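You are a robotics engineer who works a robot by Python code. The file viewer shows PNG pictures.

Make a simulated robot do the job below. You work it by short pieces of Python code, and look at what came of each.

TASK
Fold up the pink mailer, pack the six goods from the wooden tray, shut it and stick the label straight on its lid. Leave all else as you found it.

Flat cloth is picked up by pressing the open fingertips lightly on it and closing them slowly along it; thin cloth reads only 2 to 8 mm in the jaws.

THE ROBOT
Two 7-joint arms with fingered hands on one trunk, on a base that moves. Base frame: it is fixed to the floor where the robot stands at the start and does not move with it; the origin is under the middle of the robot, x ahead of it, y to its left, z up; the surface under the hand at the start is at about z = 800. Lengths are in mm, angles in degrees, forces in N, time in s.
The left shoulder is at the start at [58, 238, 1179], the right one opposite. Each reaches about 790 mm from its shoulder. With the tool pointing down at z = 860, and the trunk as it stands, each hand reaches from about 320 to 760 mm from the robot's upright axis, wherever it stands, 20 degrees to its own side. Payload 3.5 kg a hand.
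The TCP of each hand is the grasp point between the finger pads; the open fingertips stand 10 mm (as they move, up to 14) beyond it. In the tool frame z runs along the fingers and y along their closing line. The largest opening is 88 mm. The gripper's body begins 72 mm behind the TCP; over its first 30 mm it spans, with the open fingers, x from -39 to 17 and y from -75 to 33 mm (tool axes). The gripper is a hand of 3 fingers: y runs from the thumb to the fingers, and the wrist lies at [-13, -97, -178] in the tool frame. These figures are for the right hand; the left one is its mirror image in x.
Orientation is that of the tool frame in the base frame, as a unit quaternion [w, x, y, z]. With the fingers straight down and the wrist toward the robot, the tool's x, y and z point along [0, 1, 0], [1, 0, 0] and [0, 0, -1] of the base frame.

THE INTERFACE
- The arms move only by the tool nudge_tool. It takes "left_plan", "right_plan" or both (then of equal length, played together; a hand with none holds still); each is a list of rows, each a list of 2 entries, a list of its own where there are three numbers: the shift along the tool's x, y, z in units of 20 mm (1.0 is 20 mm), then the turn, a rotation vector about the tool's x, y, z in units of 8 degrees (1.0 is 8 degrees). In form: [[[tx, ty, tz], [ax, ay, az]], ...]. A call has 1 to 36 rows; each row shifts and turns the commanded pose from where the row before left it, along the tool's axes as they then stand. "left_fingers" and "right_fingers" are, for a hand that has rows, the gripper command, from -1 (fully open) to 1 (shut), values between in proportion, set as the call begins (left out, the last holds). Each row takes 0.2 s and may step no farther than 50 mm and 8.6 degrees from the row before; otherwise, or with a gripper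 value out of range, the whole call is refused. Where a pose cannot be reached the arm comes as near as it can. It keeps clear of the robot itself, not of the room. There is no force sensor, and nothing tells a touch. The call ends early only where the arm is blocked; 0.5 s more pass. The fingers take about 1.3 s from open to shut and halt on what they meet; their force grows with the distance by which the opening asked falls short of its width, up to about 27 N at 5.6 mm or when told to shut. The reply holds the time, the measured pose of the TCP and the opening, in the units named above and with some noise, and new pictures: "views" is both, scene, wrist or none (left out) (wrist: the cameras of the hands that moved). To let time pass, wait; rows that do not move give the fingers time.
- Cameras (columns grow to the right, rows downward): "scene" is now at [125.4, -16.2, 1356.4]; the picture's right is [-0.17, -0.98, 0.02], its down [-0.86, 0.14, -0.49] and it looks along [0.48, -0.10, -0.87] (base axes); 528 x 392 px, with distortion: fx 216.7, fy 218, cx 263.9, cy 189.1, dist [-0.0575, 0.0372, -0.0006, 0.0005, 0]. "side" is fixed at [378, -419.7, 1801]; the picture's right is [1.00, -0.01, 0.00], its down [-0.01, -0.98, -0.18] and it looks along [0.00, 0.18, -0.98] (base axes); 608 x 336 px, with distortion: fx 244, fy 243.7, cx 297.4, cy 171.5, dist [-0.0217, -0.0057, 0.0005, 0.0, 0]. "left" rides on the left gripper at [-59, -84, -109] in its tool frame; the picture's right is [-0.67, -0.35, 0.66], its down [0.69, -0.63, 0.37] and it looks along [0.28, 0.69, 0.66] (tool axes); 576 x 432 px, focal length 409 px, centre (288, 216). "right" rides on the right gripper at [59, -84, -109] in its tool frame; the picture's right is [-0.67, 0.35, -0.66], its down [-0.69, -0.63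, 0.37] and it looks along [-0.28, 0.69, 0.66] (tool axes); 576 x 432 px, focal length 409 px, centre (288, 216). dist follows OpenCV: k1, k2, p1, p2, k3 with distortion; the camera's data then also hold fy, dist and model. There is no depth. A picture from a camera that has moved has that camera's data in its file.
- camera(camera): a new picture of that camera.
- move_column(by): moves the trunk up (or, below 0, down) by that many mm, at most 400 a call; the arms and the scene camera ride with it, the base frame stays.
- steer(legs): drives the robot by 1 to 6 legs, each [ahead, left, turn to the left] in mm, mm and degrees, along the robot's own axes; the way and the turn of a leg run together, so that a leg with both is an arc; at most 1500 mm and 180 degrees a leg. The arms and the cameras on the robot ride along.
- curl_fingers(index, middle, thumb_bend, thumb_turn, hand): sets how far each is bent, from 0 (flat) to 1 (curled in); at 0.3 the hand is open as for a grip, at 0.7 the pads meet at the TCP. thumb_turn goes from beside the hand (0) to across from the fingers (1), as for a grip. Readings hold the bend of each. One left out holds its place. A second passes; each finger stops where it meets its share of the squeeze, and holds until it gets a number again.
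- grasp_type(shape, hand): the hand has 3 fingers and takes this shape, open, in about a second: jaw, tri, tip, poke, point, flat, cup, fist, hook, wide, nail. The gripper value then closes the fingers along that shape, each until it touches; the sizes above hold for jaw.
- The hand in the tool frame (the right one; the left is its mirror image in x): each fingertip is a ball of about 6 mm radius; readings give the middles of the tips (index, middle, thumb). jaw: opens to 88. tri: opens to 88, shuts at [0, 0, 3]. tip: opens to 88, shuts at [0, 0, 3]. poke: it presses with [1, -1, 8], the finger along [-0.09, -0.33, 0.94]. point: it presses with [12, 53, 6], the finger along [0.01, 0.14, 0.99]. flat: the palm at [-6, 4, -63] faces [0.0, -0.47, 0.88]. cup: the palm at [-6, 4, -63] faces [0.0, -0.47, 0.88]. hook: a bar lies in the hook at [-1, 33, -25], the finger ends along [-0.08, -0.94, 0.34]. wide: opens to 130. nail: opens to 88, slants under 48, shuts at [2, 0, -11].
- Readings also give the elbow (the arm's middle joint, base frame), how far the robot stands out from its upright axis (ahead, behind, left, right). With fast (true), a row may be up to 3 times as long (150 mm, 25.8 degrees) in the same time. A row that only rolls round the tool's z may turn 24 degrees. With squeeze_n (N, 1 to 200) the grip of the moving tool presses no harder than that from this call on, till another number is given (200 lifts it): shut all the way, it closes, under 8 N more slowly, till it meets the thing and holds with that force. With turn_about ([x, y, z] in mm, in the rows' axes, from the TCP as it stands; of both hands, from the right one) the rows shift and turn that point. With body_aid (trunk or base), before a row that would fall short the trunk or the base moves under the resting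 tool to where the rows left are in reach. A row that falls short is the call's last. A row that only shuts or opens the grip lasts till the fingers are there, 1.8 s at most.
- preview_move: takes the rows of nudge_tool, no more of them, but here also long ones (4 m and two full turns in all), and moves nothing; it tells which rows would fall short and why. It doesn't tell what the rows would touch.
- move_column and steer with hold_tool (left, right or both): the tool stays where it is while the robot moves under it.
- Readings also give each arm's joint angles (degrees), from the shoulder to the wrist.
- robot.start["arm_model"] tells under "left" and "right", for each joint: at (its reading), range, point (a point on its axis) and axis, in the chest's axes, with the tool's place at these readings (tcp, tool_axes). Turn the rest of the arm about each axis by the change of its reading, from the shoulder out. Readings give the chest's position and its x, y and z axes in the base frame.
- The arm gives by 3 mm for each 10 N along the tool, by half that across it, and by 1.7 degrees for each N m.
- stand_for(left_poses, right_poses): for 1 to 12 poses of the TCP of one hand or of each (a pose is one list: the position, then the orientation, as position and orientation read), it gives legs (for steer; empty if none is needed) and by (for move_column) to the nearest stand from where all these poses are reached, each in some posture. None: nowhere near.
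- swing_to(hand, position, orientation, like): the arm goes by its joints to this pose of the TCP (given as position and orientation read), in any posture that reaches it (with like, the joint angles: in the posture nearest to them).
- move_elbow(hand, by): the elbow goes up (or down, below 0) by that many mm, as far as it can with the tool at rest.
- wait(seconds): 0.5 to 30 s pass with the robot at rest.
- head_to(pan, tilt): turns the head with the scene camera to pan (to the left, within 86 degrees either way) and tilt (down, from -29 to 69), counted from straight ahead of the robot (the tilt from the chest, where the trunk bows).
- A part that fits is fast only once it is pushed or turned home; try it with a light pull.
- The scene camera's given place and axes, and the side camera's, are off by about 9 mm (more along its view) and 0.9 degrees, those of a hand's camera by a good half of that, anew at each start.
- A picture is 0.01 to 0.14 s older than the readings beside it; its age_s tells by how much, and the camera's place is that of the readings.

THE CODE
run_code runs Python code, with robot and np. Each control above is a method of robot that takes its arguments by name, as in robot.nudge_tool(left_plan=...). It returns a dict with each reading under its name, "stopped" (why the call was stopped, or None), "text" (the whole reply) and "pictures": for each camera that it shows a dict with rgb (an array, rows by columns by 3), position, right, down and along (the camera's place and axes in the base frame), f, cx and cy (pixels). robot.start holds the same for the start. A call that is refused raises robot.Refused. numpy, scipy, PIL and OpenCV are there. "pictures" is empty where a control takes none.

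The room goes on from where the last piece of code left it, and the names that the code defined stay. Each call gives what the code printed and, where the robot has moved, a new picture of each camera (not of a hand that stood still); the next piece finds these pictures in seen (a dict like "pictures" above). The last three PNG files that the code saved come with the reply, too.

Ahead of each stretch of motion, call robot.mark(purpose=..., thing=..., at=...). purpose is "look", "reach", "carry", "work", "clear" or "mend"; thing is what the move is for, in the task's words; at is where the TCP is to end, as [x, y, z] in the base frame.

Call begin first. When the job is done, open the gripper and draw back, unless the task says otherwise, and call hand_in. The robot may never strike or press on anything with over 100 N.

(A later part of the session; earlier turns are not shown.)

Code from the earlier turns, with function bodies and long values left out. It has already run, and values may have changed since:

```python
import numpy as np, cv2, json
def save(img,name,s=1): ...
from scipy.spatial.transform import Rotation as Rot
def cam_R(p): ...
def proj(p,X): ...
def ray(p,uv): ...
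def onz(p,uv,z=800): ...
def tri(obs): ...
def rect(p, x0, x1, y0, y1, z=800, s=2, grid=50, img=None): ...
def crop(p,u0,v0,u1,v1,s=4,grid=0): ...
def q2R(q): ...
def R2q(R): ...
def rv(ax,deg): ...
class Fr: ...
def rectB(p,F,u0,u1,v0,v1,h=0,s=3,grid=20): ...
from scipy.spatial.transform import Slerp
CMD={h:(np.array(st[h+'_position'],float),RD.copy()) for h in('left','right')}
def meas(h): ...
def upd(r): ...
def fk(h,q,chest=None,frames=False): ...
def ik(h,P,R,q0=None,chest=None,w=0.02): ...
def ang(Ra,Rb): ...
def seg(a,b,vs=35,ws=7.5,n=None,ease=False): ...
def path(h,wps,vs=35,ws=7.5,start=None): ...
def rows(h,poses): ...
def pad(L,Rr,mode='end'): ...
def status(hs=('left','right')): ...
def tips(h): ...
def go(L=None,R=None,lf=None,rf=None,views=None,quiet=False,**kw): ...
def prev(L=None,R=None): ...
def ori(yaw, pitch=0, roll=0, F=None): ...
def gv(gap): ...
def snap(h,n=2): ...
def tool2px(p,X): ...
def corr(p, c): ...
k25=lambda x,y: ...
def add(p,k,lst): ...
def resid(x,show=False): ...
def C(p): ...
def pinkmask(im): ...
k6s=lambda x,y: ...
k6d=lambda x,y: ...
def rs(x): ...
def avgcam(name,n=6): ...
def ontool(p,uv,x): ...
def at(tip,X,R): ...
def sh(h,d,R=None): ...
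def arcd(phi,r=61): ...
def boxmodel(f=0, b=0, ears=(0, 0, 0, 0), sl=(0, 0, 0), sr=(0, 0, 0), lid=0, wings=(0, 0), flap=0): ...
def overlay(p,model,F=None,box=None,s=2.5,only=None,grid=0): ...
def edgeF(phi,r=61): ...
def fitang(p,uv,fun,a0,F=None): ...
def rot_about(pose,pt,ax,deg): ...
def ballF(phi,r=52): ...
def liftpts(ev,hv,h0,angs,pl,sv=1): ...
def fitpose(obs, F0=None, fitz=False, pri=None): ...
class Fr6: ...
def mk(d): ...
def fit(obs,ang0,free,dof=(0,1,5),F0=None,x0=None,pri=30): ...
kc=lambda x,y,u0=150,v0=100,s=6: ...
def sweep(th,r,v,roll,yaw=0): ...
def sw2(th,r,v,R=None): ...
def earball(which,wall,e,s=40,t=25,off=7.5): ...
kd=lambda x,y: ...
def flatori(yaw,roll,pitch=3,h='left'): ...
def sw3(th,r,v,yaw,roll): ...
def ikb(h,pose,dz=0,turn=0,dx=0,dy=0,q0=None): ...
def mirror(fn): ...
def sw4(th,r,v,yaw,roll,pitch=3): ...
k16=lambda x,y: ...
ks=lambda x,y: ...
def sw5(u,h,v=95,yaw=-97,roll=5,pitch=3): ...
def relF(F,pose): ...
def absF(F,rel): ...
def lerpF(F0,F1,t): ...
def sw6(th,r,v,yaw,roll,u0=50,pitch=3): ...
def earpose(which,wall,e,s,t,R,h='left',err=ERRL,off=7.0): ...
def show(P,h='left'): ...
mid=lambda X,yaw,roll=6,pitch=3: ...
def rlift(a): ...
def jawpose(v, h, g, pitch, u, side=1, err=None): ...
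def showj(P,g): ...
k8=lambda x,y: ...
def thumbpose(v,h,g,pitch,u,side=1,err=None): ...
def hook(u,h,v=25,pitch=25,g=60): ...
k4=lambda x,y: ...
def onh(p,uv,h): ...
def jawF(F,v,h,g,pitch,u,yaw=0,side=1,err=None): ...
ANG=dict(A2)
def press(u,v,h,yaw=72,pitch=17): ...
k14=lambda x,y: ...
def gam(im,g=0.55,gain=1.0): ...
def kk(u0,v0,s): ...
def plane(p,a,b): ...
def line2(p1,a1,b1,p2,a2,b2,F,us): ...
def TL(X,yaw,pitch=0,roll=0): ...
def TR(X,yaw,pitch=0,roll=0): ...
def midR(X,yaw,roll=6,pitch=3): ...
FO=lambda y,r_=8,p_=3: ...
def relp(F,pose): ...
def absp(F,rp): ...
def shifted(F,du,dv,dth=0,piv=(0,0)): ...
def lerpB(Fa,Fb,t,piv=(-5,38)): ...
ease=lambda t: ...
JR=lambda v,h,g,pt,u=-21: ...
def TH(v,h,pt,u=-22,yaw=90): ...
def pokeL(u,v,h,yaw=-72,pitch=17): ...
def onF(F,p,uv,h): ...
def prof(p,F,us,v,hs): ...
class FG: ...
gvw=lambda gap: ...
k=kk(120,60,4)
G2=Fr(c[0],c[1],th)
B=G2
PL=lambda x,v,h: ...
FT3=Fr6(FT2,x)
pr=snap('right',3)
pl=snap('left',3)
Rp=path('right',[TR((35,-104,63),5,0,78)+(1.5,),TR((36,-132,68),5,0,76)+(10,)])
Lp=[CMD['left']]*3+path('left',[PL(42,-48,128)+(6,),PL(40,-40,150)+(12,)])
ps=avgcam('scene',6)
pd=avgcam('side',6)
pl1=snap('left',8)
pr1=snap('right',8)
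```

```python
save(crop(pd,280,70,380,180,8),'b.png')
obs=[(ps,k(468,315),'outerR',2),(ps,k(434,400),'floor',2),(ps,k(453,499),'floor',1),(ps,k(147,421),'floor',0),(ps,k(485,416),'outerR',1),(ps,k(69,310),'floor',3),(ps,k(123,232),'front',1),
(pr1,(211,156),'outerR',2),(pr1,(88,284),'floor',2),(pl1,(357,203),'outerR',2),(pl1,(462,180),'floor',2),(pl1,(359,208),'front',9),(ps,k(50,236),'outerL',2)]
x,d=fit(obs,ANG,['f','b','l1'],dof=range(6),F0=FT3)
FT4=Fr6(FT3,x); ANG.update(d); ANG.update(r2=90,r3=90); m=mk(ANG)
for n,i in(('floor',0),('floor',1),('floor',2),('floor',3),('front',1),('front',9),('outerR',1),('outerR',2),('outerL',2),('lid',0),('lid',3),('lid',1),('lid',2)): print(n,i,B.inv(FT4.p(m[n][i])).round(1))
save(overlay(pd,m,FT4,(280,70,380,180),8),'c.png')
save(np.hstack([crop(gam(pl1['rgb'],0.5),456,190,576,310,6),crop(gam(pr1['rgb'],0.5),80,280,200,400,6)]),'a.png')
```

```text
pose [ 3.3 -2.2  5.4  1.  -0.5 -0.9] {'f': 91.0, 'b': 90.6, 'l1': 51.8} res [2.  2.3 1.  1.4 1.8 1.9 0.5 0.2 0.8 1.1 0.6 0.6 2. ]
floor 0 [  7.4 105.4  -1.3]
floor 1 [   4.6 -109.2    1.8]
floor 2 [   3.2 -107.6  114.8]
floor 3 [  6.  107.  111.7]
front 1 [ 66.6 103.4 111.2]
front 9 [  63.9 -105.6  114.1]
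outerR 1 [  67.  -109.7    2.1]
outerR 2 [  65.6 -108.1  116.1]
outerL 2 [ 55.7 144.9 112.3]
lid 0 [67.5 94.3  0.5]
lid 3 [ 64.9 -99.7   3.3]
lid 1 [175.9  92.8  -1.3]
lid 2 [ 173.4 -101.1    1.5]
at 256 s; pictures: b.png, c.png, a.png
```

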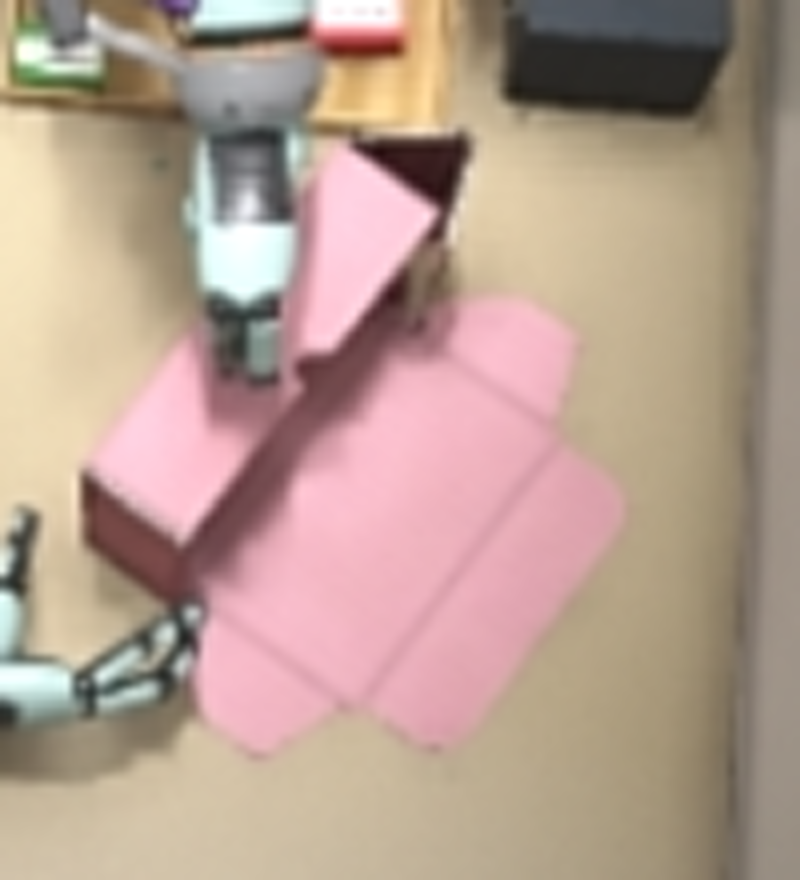

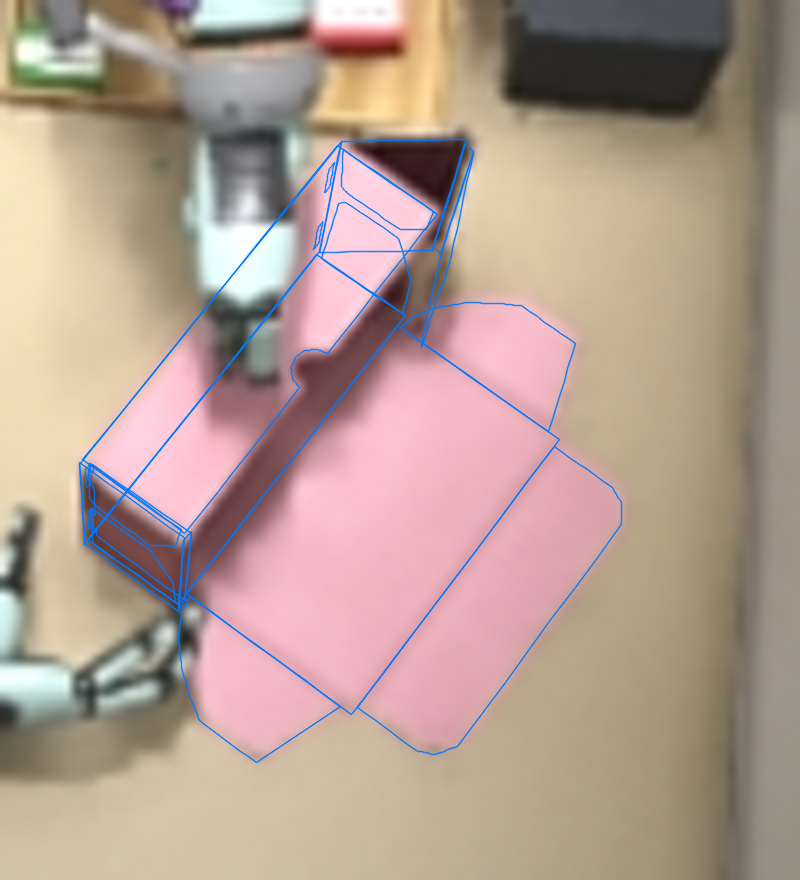

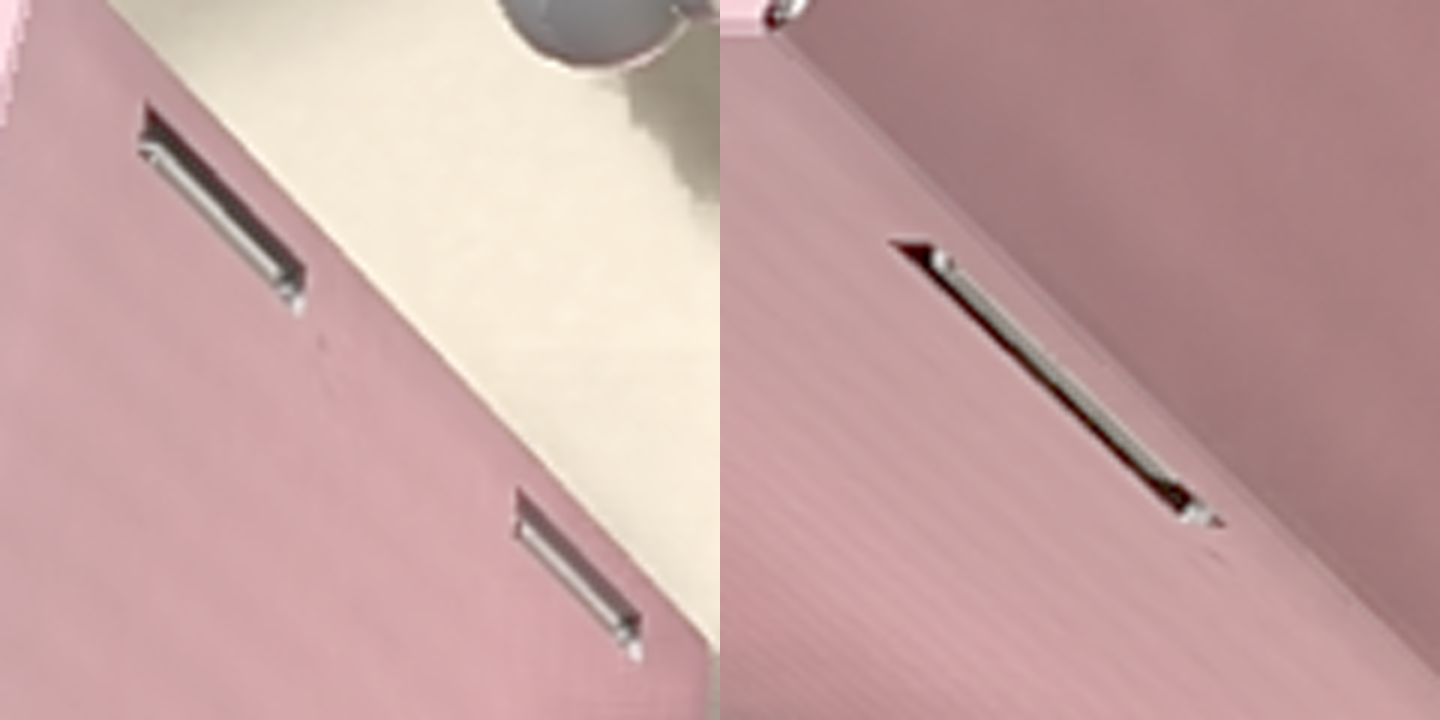

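```python
c=G2.p((4.4,-1.4,0)); G3=Fr(c[0],c[1],G2.th-0.7); B=G3
def BP(hx,hy,yaw,tilt,lift=0):
    H=Fr(hx,hy,yaw); Rm=H.R@rv([0,1,0],tilt); return FG(H.p((0,0,lift))-Rm@np.array([57.5,0,0]),Rm)
F0=BP(c[0],c[1],G3.th,90)
for n,i in(('floor',1),('floor',2),('outerR',2),('outerL',2)): print(n,B.inv(F0.p(m[n][i])).round(1),B.inv(FT4.p(m[n][i])).round(1))
I0=Fr(0,0,0)
GR=(np.array([-2,-104.3,42.]),ori(90,0,-45,I0))
def gp(F,back=0,dv=0): return (F.p(GR[0]+np.array([0,dv,0]))-back*(F.R@GR[1])[:,2],F.R@GR[1])
ER=B.R@np.array([-1,2.5,0.])
def er(P): return (P[0]-ER,P[1])
Pg=er(gp(F0)); Pp=er(gp(F0,55)); Pq=er(gp(F0,75,-25))
mid=Slerp([0,1],Rot.from_matrix([CMD['right'][1],Pp[1]]))
print('turn',ang(CMD['right'][1],Pp[1]))
Rp=path('right',[(B.p((52,-160,90)),mid(0.25).as_matrix()),(B.p((92,-155,115)),mid(0.65).as_matrix()),(Pq[0],mid(0.9).as_matrix()),Pp+(15,)],ws=8.2)
q=None
for P in Rp[::2]+[Rp[-1],Pg]:
    q,e,e2=ik('right',*P,q0=q); fr=fk('right',q,frames=True)[2]
    tp=B.inv(np.array([[0,40,8],[0,-40,8],[0,55,-40],[59,-84,-109]])@P[1].T+P[0])
    print(q.round(0),round(e,1),round(e2,1),'wr',fr[6].round(0),'tips',tp.round(0).tolist())
BF=Fr(410,-45,-12); hF=BF.p((57.5,0,0))
def stand(t):
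    s=ease(t); tl=90*(1-ease(min(1,t/0.96))); s2=ease(np.clip((t-0.12)/0.78,0,1))
    return BP(c[0]+(hF[0]-c[0])*s2,c[1]+(hF[1]-c[1])*s2,G3.th+(-12-G3.th)*s2,tl)
N=18; St=[er(gp(stand(i/N))) for i in range(1,N+1)]
for i,P in enumerate(St):
    q,e,e2=ik('right',*P,q0=q); fr=fk('right',q,frames=True)[2]; F=stand((i+1)/N)
    allp=F.p(np.vstack(list(m.values())))
    print(q.round(0),round(e,1),round(e2,1),'wr',fr[6].round(0),'step',round(ang(P[1],St[i-1][1]) if i else 0,1),'xmax',allp[:,0].max().round(0),'ymax',allp[:,1].max().round(0))
r=prev(None,Rp+[Pg]+St)
```

```text
floor [   1.3 -107.3    1. ] [   1.5 -107.8    1.8]
floor [   1.3 -107.3  114. ] [ 1.000e-01 -1.062e+02  1.148e+02]
outerR [  63.7 -107.   114.5] [  62.5 -105.9  116.1]
outerL [ 50.5 145.8 114.5] [ 49.5 146.9 112.3]
turn 88.80756891876827
[  5.  25. -24. 126.  34. -36.  85.] 0.0 0.0 wr [ 258. -223.  898.] tips [[77.0, -125.0, 74.0], [-1.0, -142.0, 72.0], [102.0, -167.0, 88.0], [-25.0, -246.0, 160.0]]
[ 17.  49. -31. 124.  54. -26.  78.] 0.0 0.0 wr [ 281. -267.  922.] tips [[85.0, -135.0, 90.0], [13.0, -171.0, 84.0], [117.0, -169.0, 109.0], [6.0, -273.0, 178.0]]
[ 25.  50. -28. 116.  94. -36.  43.] 0.0 0.0 wr [ 322. -290.  942.] tips [[94.0, -127.0, 100.0], [33.0, -178.0, 92.0], [132.0, -151.0, 123.0], [42.0, -273.0, 192.0]]
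[ 34.  48. -27. 106. 116. -54.  30.] 0.0 0.0 wr [ 366. -305.  963.] tips [[102.0, -120.0, 110.0], [55.0, -184.0, 102.0], [142.0, -134.0, 137.0], [78.0, -269.0, 208.0]]
[ 45.  46. -30.  95. 128. -71.  23.] 0.0 0.0 wr [ 409. -302.  980.] tips [[103.0, -108.0, 113.0], [73.0, -181.0, 106.0], [143.0, -110.0, 143.0], [105.0, -253.0, 220.0]]
[ 56.  41. -36.  83. 136. -86.  19.] 0.0 0.0 wr [ 450. -281.  991.] tips [[96.0, -91.0, 109.0], [84.0, -170.0, 106.0], [133.0, -83.0, 141.0], [124.0, -225.0, 226.0]]
[ 59.  37. -39.  78. 136. -90.  17.] 0.0 0.0 wr [ 464. -256.  986.] tips [[83.0, -75.0, 98.0], [79.0, -155.0, 97.0], [118.0, -62.0, 132.0], [120.0, -202.0, 220.0]]
[ 61.  35. -40.  76. 136. -92.  16.] 0.0 0.0 wr [ 470. -243.  984.] tips [[76.0, -67.0, 93.0], [76.0, -147.0, 93.0], [110.0, -52.0, 127.0], [117.0, -191.0, 217.0]]
[ 55.  34. -41.  83. 129. -86.  15.] 0.0 0.0 wr [ 439. -219.  945.] tips [[37.0, -67.0, 54.0], [37.0, -147.0, 54.0], [71.0, -52.0, 88.0], [78.0, -191.0, 178.0]]
[ 54.  35. -41.  85. 127. -85.  16.] 0.0 0.0 wr [ 434. -215.  951.] step 0 xmax 653.0 ymax 94.0
[ 54.  35. -42.  89. 123. -84.  18.] 0.0 0.0 wr [ 427. -210.  959.] step 3.4 xmax 652.0 ymax 98.0
[ 55.  36. -42.  92. 119. -83.  19.] 0.0 0.0 wr [ 421. -204.  969.] step 4.4 xmax 653.0 ymax 103.0
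[ 55.  37. -42.  95. 115. -83.  19.] 0.0 0.0 wr [ 415. -198.  978.] step 5.2 xmax 652.0 ymax 109.0
[ 56.  38. -43.  99. 111. -83.  20.] 0.0 0.0 wr [ 407. -192.  988.] step 6.0 xmax 651.0 ymax 114.0
[ 56.  38. -43. 102. 106. -83.  20.] 0.0 0.0 wr [ 399. -187.  996.] step 6.5 xmax 647.0 ymax 120.0
[ 56.  39. -44. 106. 101. -83.  19.] 0.0 0.0 wr [ 389. -182. 1002.] step 6.9 xmax 641.0 ymax 124.0
[ 56.  40. -44. 110.  96. -84.  18.] 0.0 0.0 wr [ 378. -178. 1005.] step 7.2 xmax 631.0 ymax 127.0
[ 55.  40. -44. 113.  90. -84.  16.] 0.0 0.0 wr [ 366. -176. 1005.] step 7.3 xmax 618.0 ymax 129.0
[ 53.  41. -44. 117.  84. -83.  13.] 0.0 0.0 wr [ 353. -175. 1003.] step 7.3 xmax 603.0 ymax 129.0
[ 51.  42. -44. 120.  78. -82.   9.] 0.0 0.0 wr [ 341. -177.  998.] step 7.1 xmax 585.0 ymax 127.0
[ 48.  42. -44. 123.  71. -80.   5.] 0.0 0.0 wr [ 329. -180.  990.] step 6.7 xmax 566.0 ymax 124.0
[ 45.  43. -44. 125.  65. -76.   0.] 0.0 0.0 wr [ 319. -184.  981.] step 6.2 xmax 547.0 ymax 120.0
[ 42.  44. -44. 127.  59. -73.  -5.] 0.0 0.0 wr [ 310. -188.  972.] step 5.6 xmax 529.0 ymax 116.0
[ 39.  44. -45. 128.  53. -69.  -9.] 0.0 0.0 wr [ 302. -192.  962.] step 4.8 xmax 516.0 ymax 112.0
[ 36.  45. -45. 128.  49. -65. -12.] 0.0 0.0 wr [ 296. -195.  954.] step 3.8 xmax 506.0 ymax 109.0
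[ 34.  44. -45. 129.  44. -63. -14.] 0.0 0.0 wr [ 290. -194.  947.] step 2.7 xmax 499.0 ymax 109.0
[ 34.  44. -45. 129.  43. -63. -14.] 0.0 0.0 wr [ 288. -194.  946.] step 0.6 xmax 498.0 ymax 110.0
every row is in reach
right fingertips at the last pose, as now bent (base frame): [[395.0, -100.0, 836.0], [405.0, -102.0, 846.0], [378.0, -195.0, 841.0]]
at 256 s; pictures: scene, side
```

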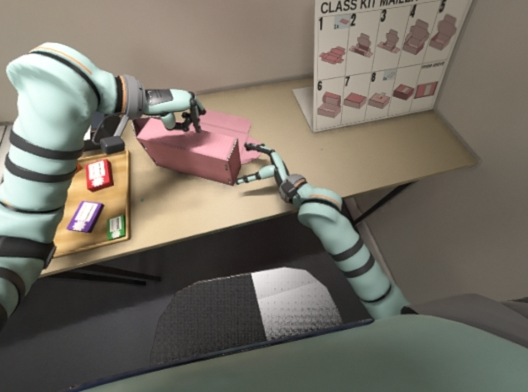

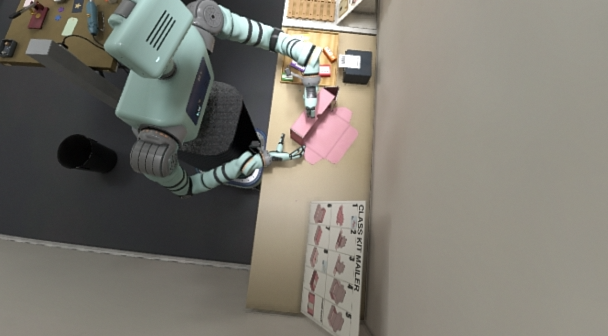

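```python
GR=(np.array([7,-104.3,42.]),ori(90,0,-45,I0))
Pg=er(gp(F0)); Pp=er(gp(F0,55)); Pq=er(gp(F0,75,-25))
Rp=path('right',[(B.p((52,-156,86)),mid(0.25).as_matrix()),(B.p((90,-150,106)),mid(0.65).as_matrix()),(Pq[0],mid(0.9).as_matrix()),Pp+(18,),Pg+(14,)],ws=8.2)
Lw=(np.array([410,150,980.]),ori(-90,30,0,BF))
Lp=path('left',[(B.p((30,0,178)),CMD['left'][1],20),Lw+(22,)])
print(len(Lp),len(Rp)); r=prev(Lp,Rp)
if 'every row' in r['text']:
    robot.mark(purpose="mend",thing="pink mailer right wall (grip to stand the box up)",at=[float(x) for x in Pg[0]])
    r=go(Lp,Rp,rf=gvw(36))
    ps=avgcam('scene',4); pr=snap('right',3)
    save(np.hstack([crop(ps,120,60,340,250,4)]),'a.png'); save(overlay(pr,m,F0,None,1.6,only=['front','floor','outerR','innerR','slot','back']),'b.png')
```

```text
11 17
every row is in reach
left fingertips at the last pose, as now bent (base frame): [[408.0, 153.0, 979.0], [422.0, 172.0, 1014.0], [409.0, 172.0, 1010.0]]
right fingertips at the last pose, as now bent (base frame): [[421.0, -61.0, 852.0], [429.0, -68.0, 842.0], [366.0, -141.0, 849.0]]
t 260.1
left B [-101.9  108.5  181.9] err [-0.4  4.3  1.9] aerr [-0.1 -0.1  0.4] gap 0.0 bend [0.72, 0.93, 1.0, 1.0] q [26.1, 49.5, 9.4, 108.0, 151.8, -108.5, -18.1] elb [228.1, 418.0, 945.5]
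   tips(B) [[-103.7, 108.8, 178.9], [-104.1, 132.1, 213.9], [-114.4, 124.3, 209.6]] tool [[-1.5, -2.4, 2.1], [8.3, -3.1, -38.8], [-4.4, -3.1, -33.8]]
right B [  43.9 -104.3   52.4] err [0.9 2.5 1.9] aerr [-0.3 -0.3 -0.1] gap 36.0 bend [0.53, 0.54, 0.54, 1.0] q [62.6, 40.2, -56.9, 82.6, 137.4, -72.9, 6.3] elb [203.4, -417.2, 999.7]
   tips(B) [[38.0, -80.5, 53.8], [48.7, -80.2, 44.0], [41.3, -129.5, 51.3]] tool [[5.3, 23.8, 3.1], [-9.2, 24.2, 2.5], [0.9, -25.2, 2.7]]
at 260 s; pictures: scene, right, left, side, a.png, b.png
```

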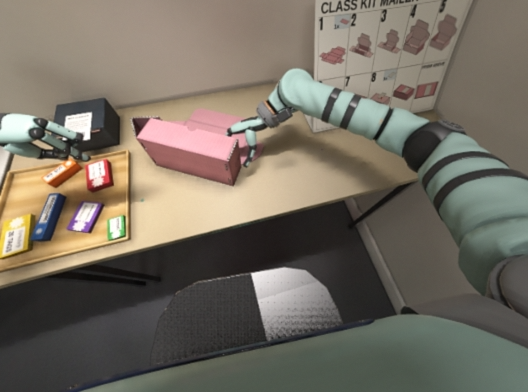

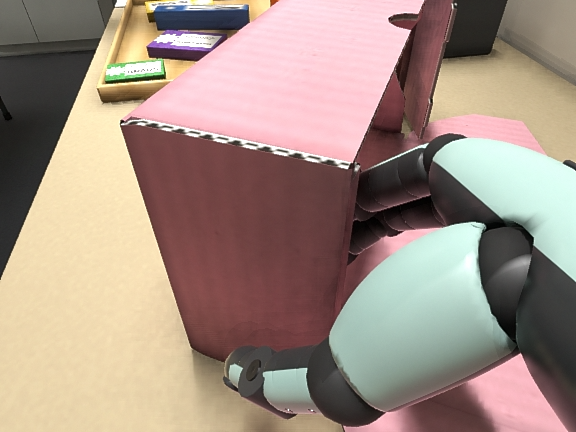

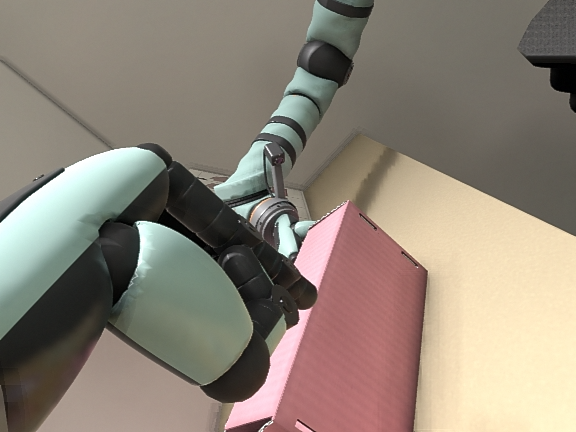

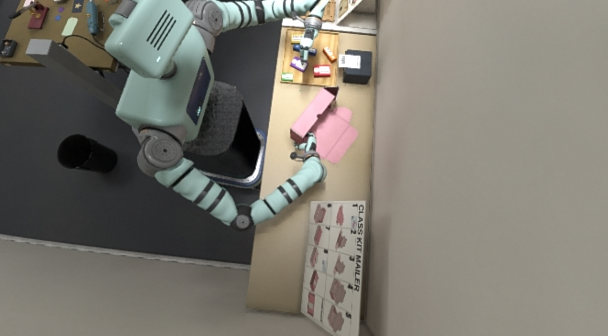

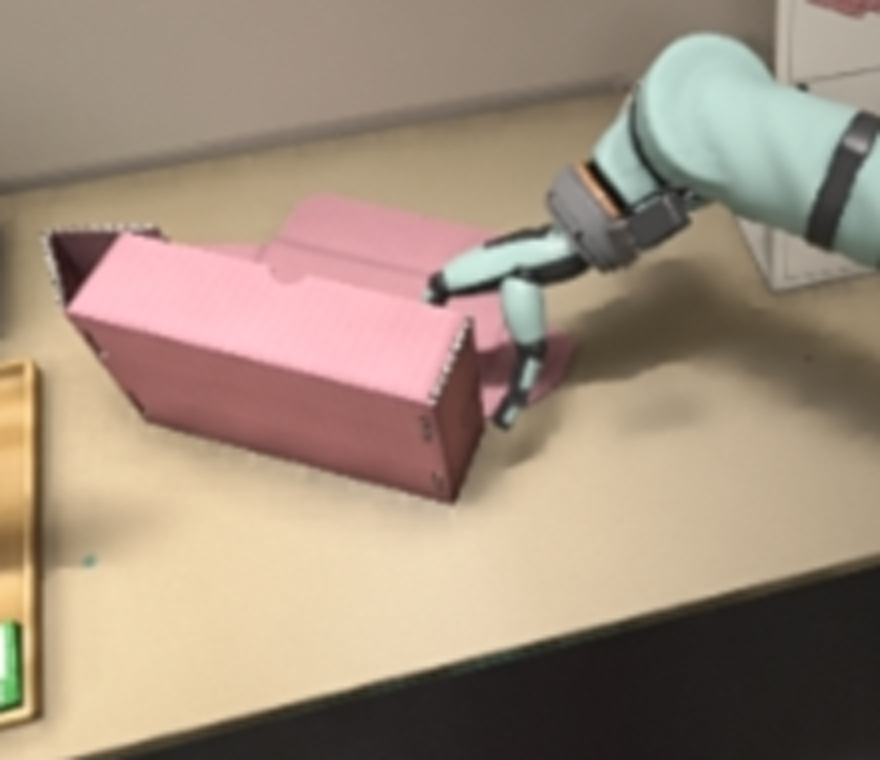

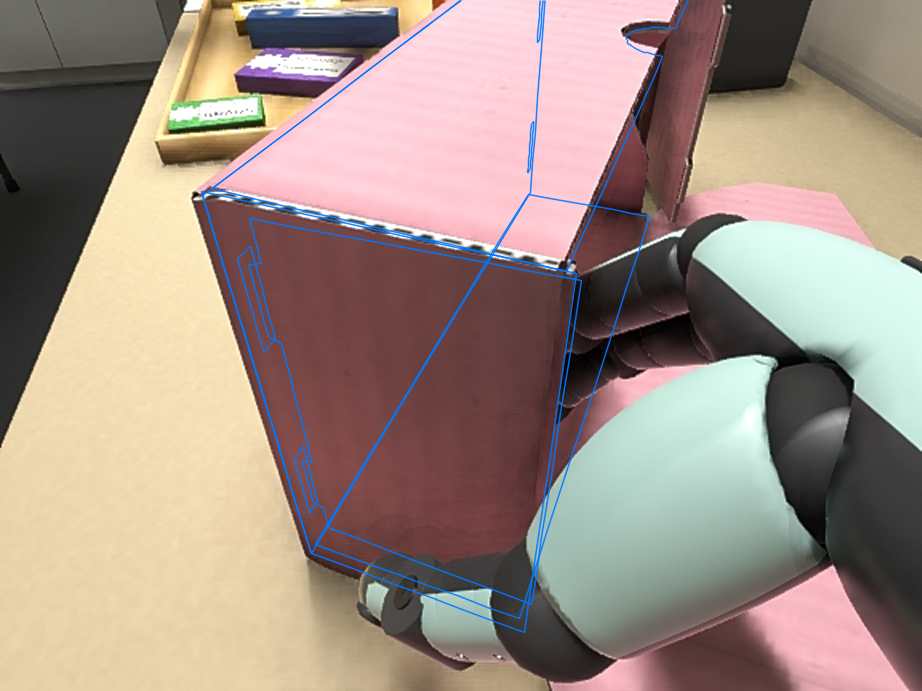

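```python
r=go(None,[CMD['right']],rf=1,squeeze_n=25)
ER=meas('right')[0]-CMD['right'][0]; print(ER)
GRc=relp(F0,(CMD['right'][0]+np.array([1.,1.,1.5]),CMD['right'][1]))
ps=avgcam('scene',4); pr=snap('right',3)
save(overlay(pr,m,F0,None,1.6,only=['front','floor','outerR','innerR','slot','back']),'b.png')
```

```text
t 262.0
right B [  44.  -104.6   52.6] err [1.  2.2 2.1] aerr [-0.3 -0.3 -0.1] gap 4.1 bend [0.69, 0.68, 0.67, 1.0] q [62.6, 40.3, -56.9, 82.7, 137.4, -72.9, 6.3] elb [202.2, -420.6, 1000.1]
   tips(B) [[38.7, -97.6, 54.0], [48.2, -97.5, 44.4], [42.3, -113.1, 50.7]] tool [[4.8, 7.0, 2.7], [-8.7, 7.1, 2.9], [-0.2, -8.5, 2.6]]
[2.14020148 1.13775365 2.1       ]
at 262 s; pictures: scene, right, side, b.png
```

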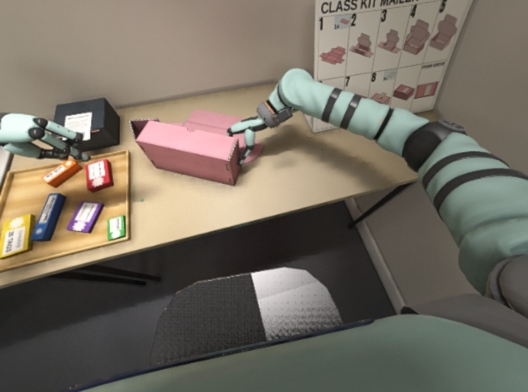

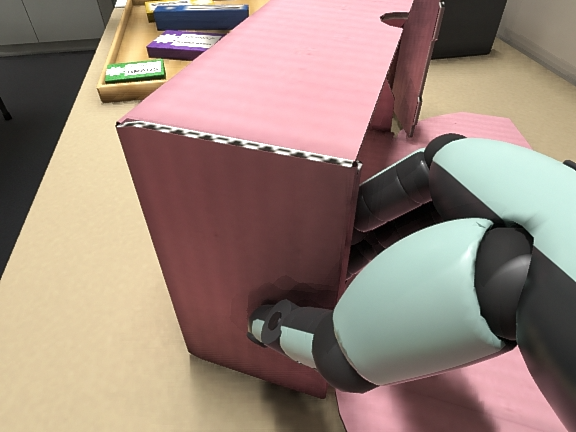

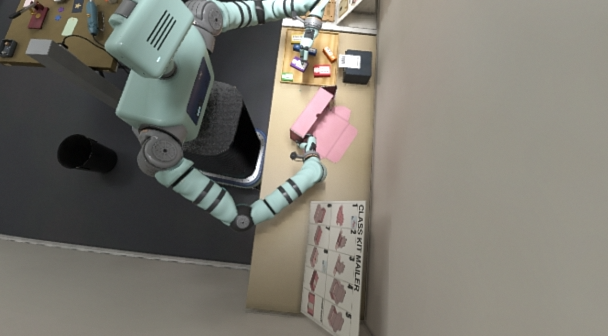

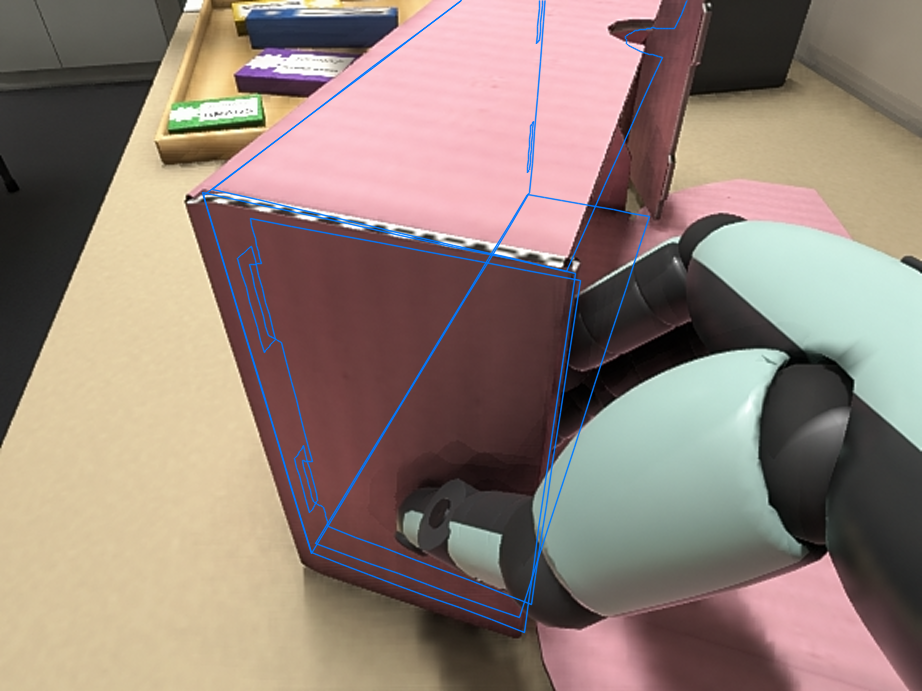

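```python
def spose(t):
    P=absp(stand(t),GRc); return (P[0]-np.array([1.,1.,1.5]),P[1])
N=20; St=[spose(i/N) for i in range(1,N+1)]
robot.mark(purpose="mend",thing="pink mailer (stand it up again)",at=[float(x) for x in St[-1][0]])
r=go(None,St)
B=BF; status()
ps=avgcam('scene',6); pd=avgcam('side',6); pr=snap('right',3); pl=snap('left',3)
save(overlay(ps,m,BF,(120,20,380,270),3.5),'a.png'); save(crop(pd,270,60,390,190,7),'b.png'); save(np.hstack([gam(pl['rgb'],0.8),gam(pr['rgb'],0.7)]),'c.png',1.4)
```

```text
t 266.2
right B [  67.9 -143.2   43.2] err [0.4 1.3 1.5] aerr [-0.4 -0.8  0.1] gap 3.9 bend [0.69, 0.69, 0.67, 1.0] q [50.5, 53.8, -62.8, 128.7, 34.8, -55.8, 4.6] elb [126.8, -474.2, 991.3]
   tips(B) [[63.6, -137.6, 37.8], [71.0, -134.1, 45.7], [73.4, -150.1, 41.6]] tool [[4.8, 7.0, 2.7], [-6.6, 6.9, 3.0], [-0.2, -8.5, 2.6]]
left B [-39.1 194.7 182.2] err [1.4 4.  2.2] aerr [-0.3 -0.1  0.2] gap 0.0 bend [0.72, 0.93, 1.0, 1.0] q [26.2, 49.5, 9.3, 107.9, 151.8, -108.5, -18.1] elb [229.0, 421.1, 942.6]
   tips(B) [[-40.6, 195.7, 179.2], [-31.0, 217.0, 214.1], [-43.7, 214.4, 209.8]] tool [[-1.5, -2.4, 2.1], [8.3, -3.1, -38.8], [-4.4, -3.1, -33.8]]
right B [   5.7 -105.6   43.2] err [1.  1.  1.5] aerr [-0.7 -0.5  0.1] gap 3.9 bend [0.69, 0.69, 0.67, 1.0] q [50.5, 53.8, -62.8, 128.7, 34.8, -55.8, 4.6] elb [126.8, -474.2, 991.3]
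   tips(B) [[4.2, -98.7, 37.8], [12.4, -98.7, 45.7], [7.7, -114.1, 41.6]] tool [[4.8, 7.0, 2.7], [-6.6, 6.9, 3.0], [-0.2, -8.5, 2.6]]
at 266 s; pictures: scene, right, side, a.png, b.png, c.png
```

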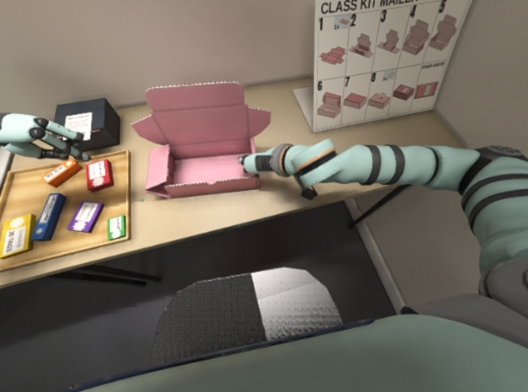

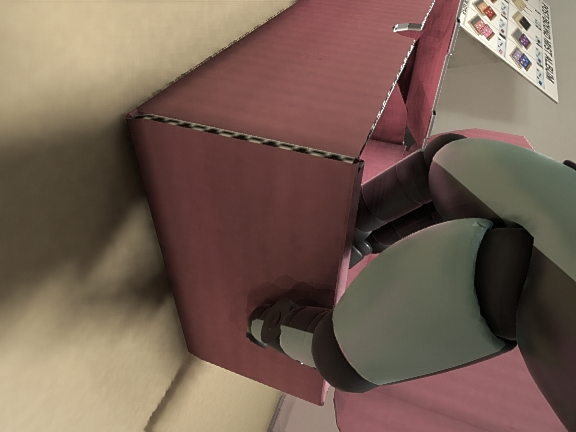

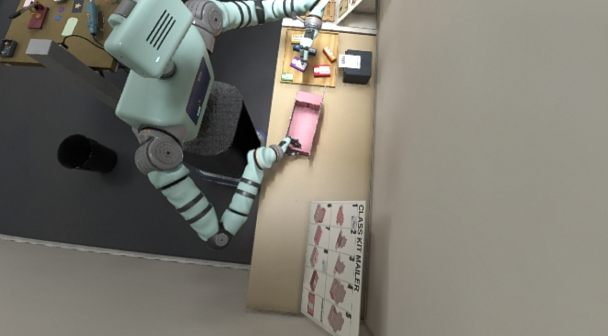

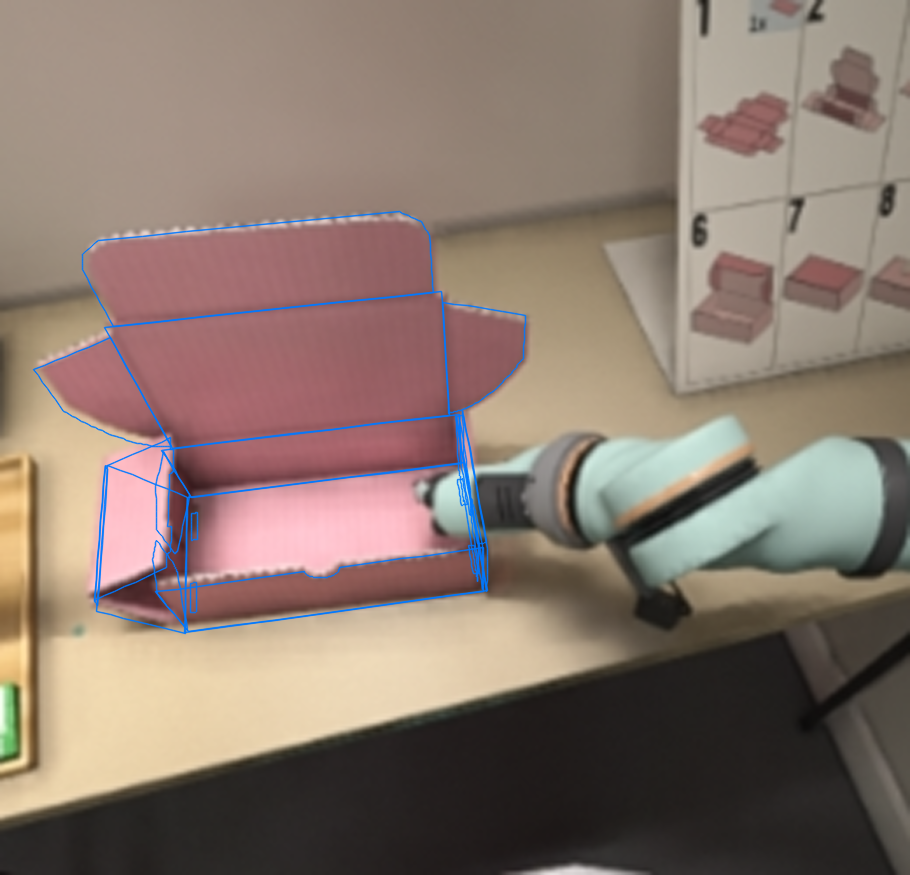

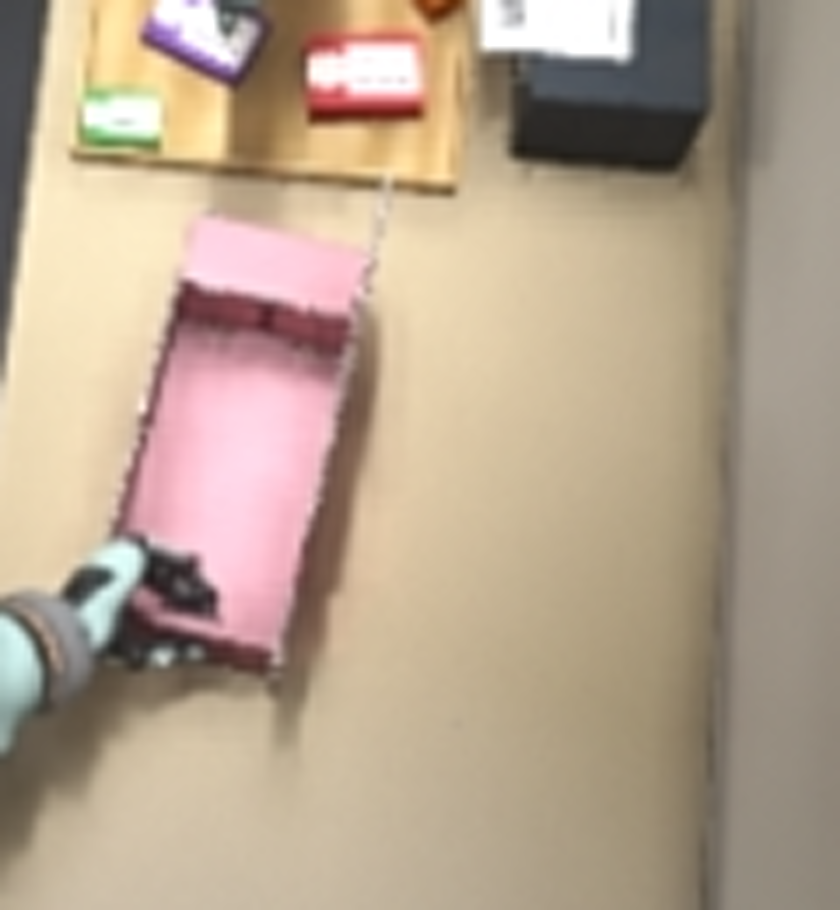

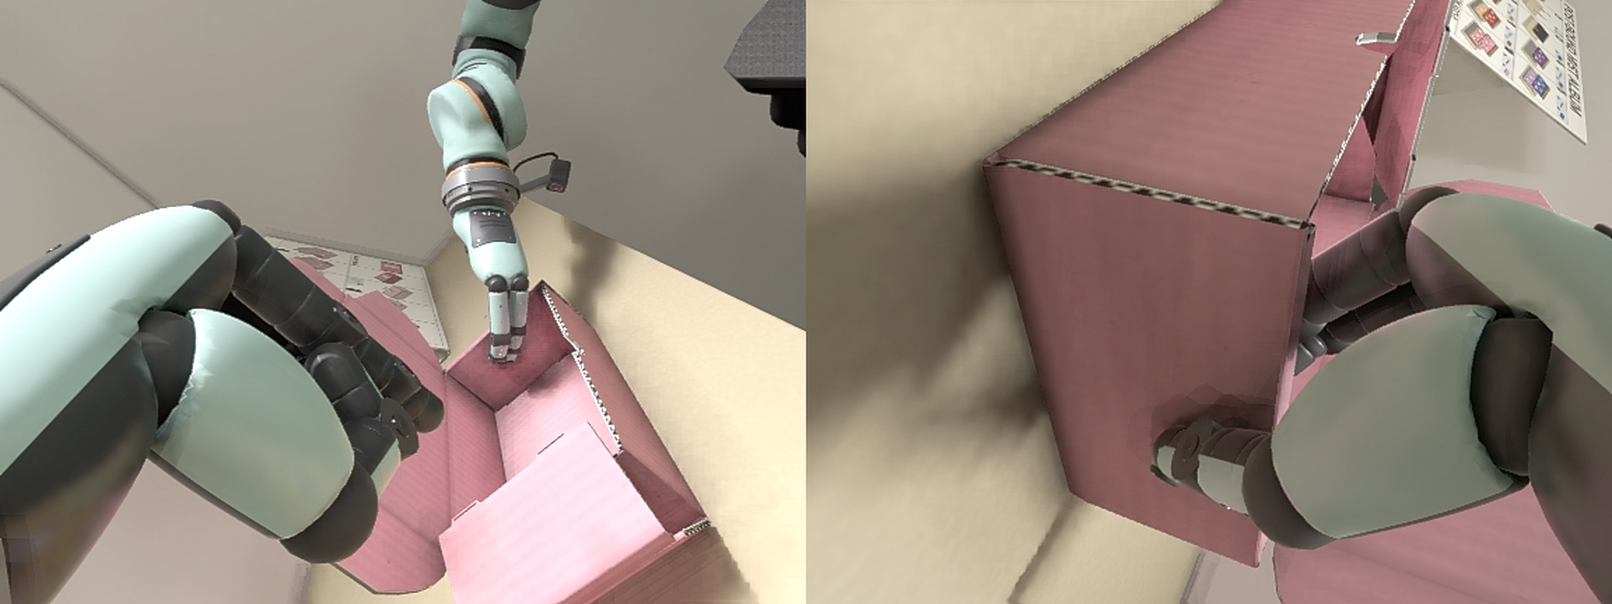

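```python
save(crop(gam(pl['rgb'],0.9),290,180,530,432,4,20),'a.png')
save(crop(gam(ps['rgb'],0.8),125,130,205,210,11,10),'b.png')
save(crop(gam(pr['rgb'],0.6),340,0,480,170,5,20),'c.png')
```

```text
at 266 s; pictures: a.png, b.png, c.png
```

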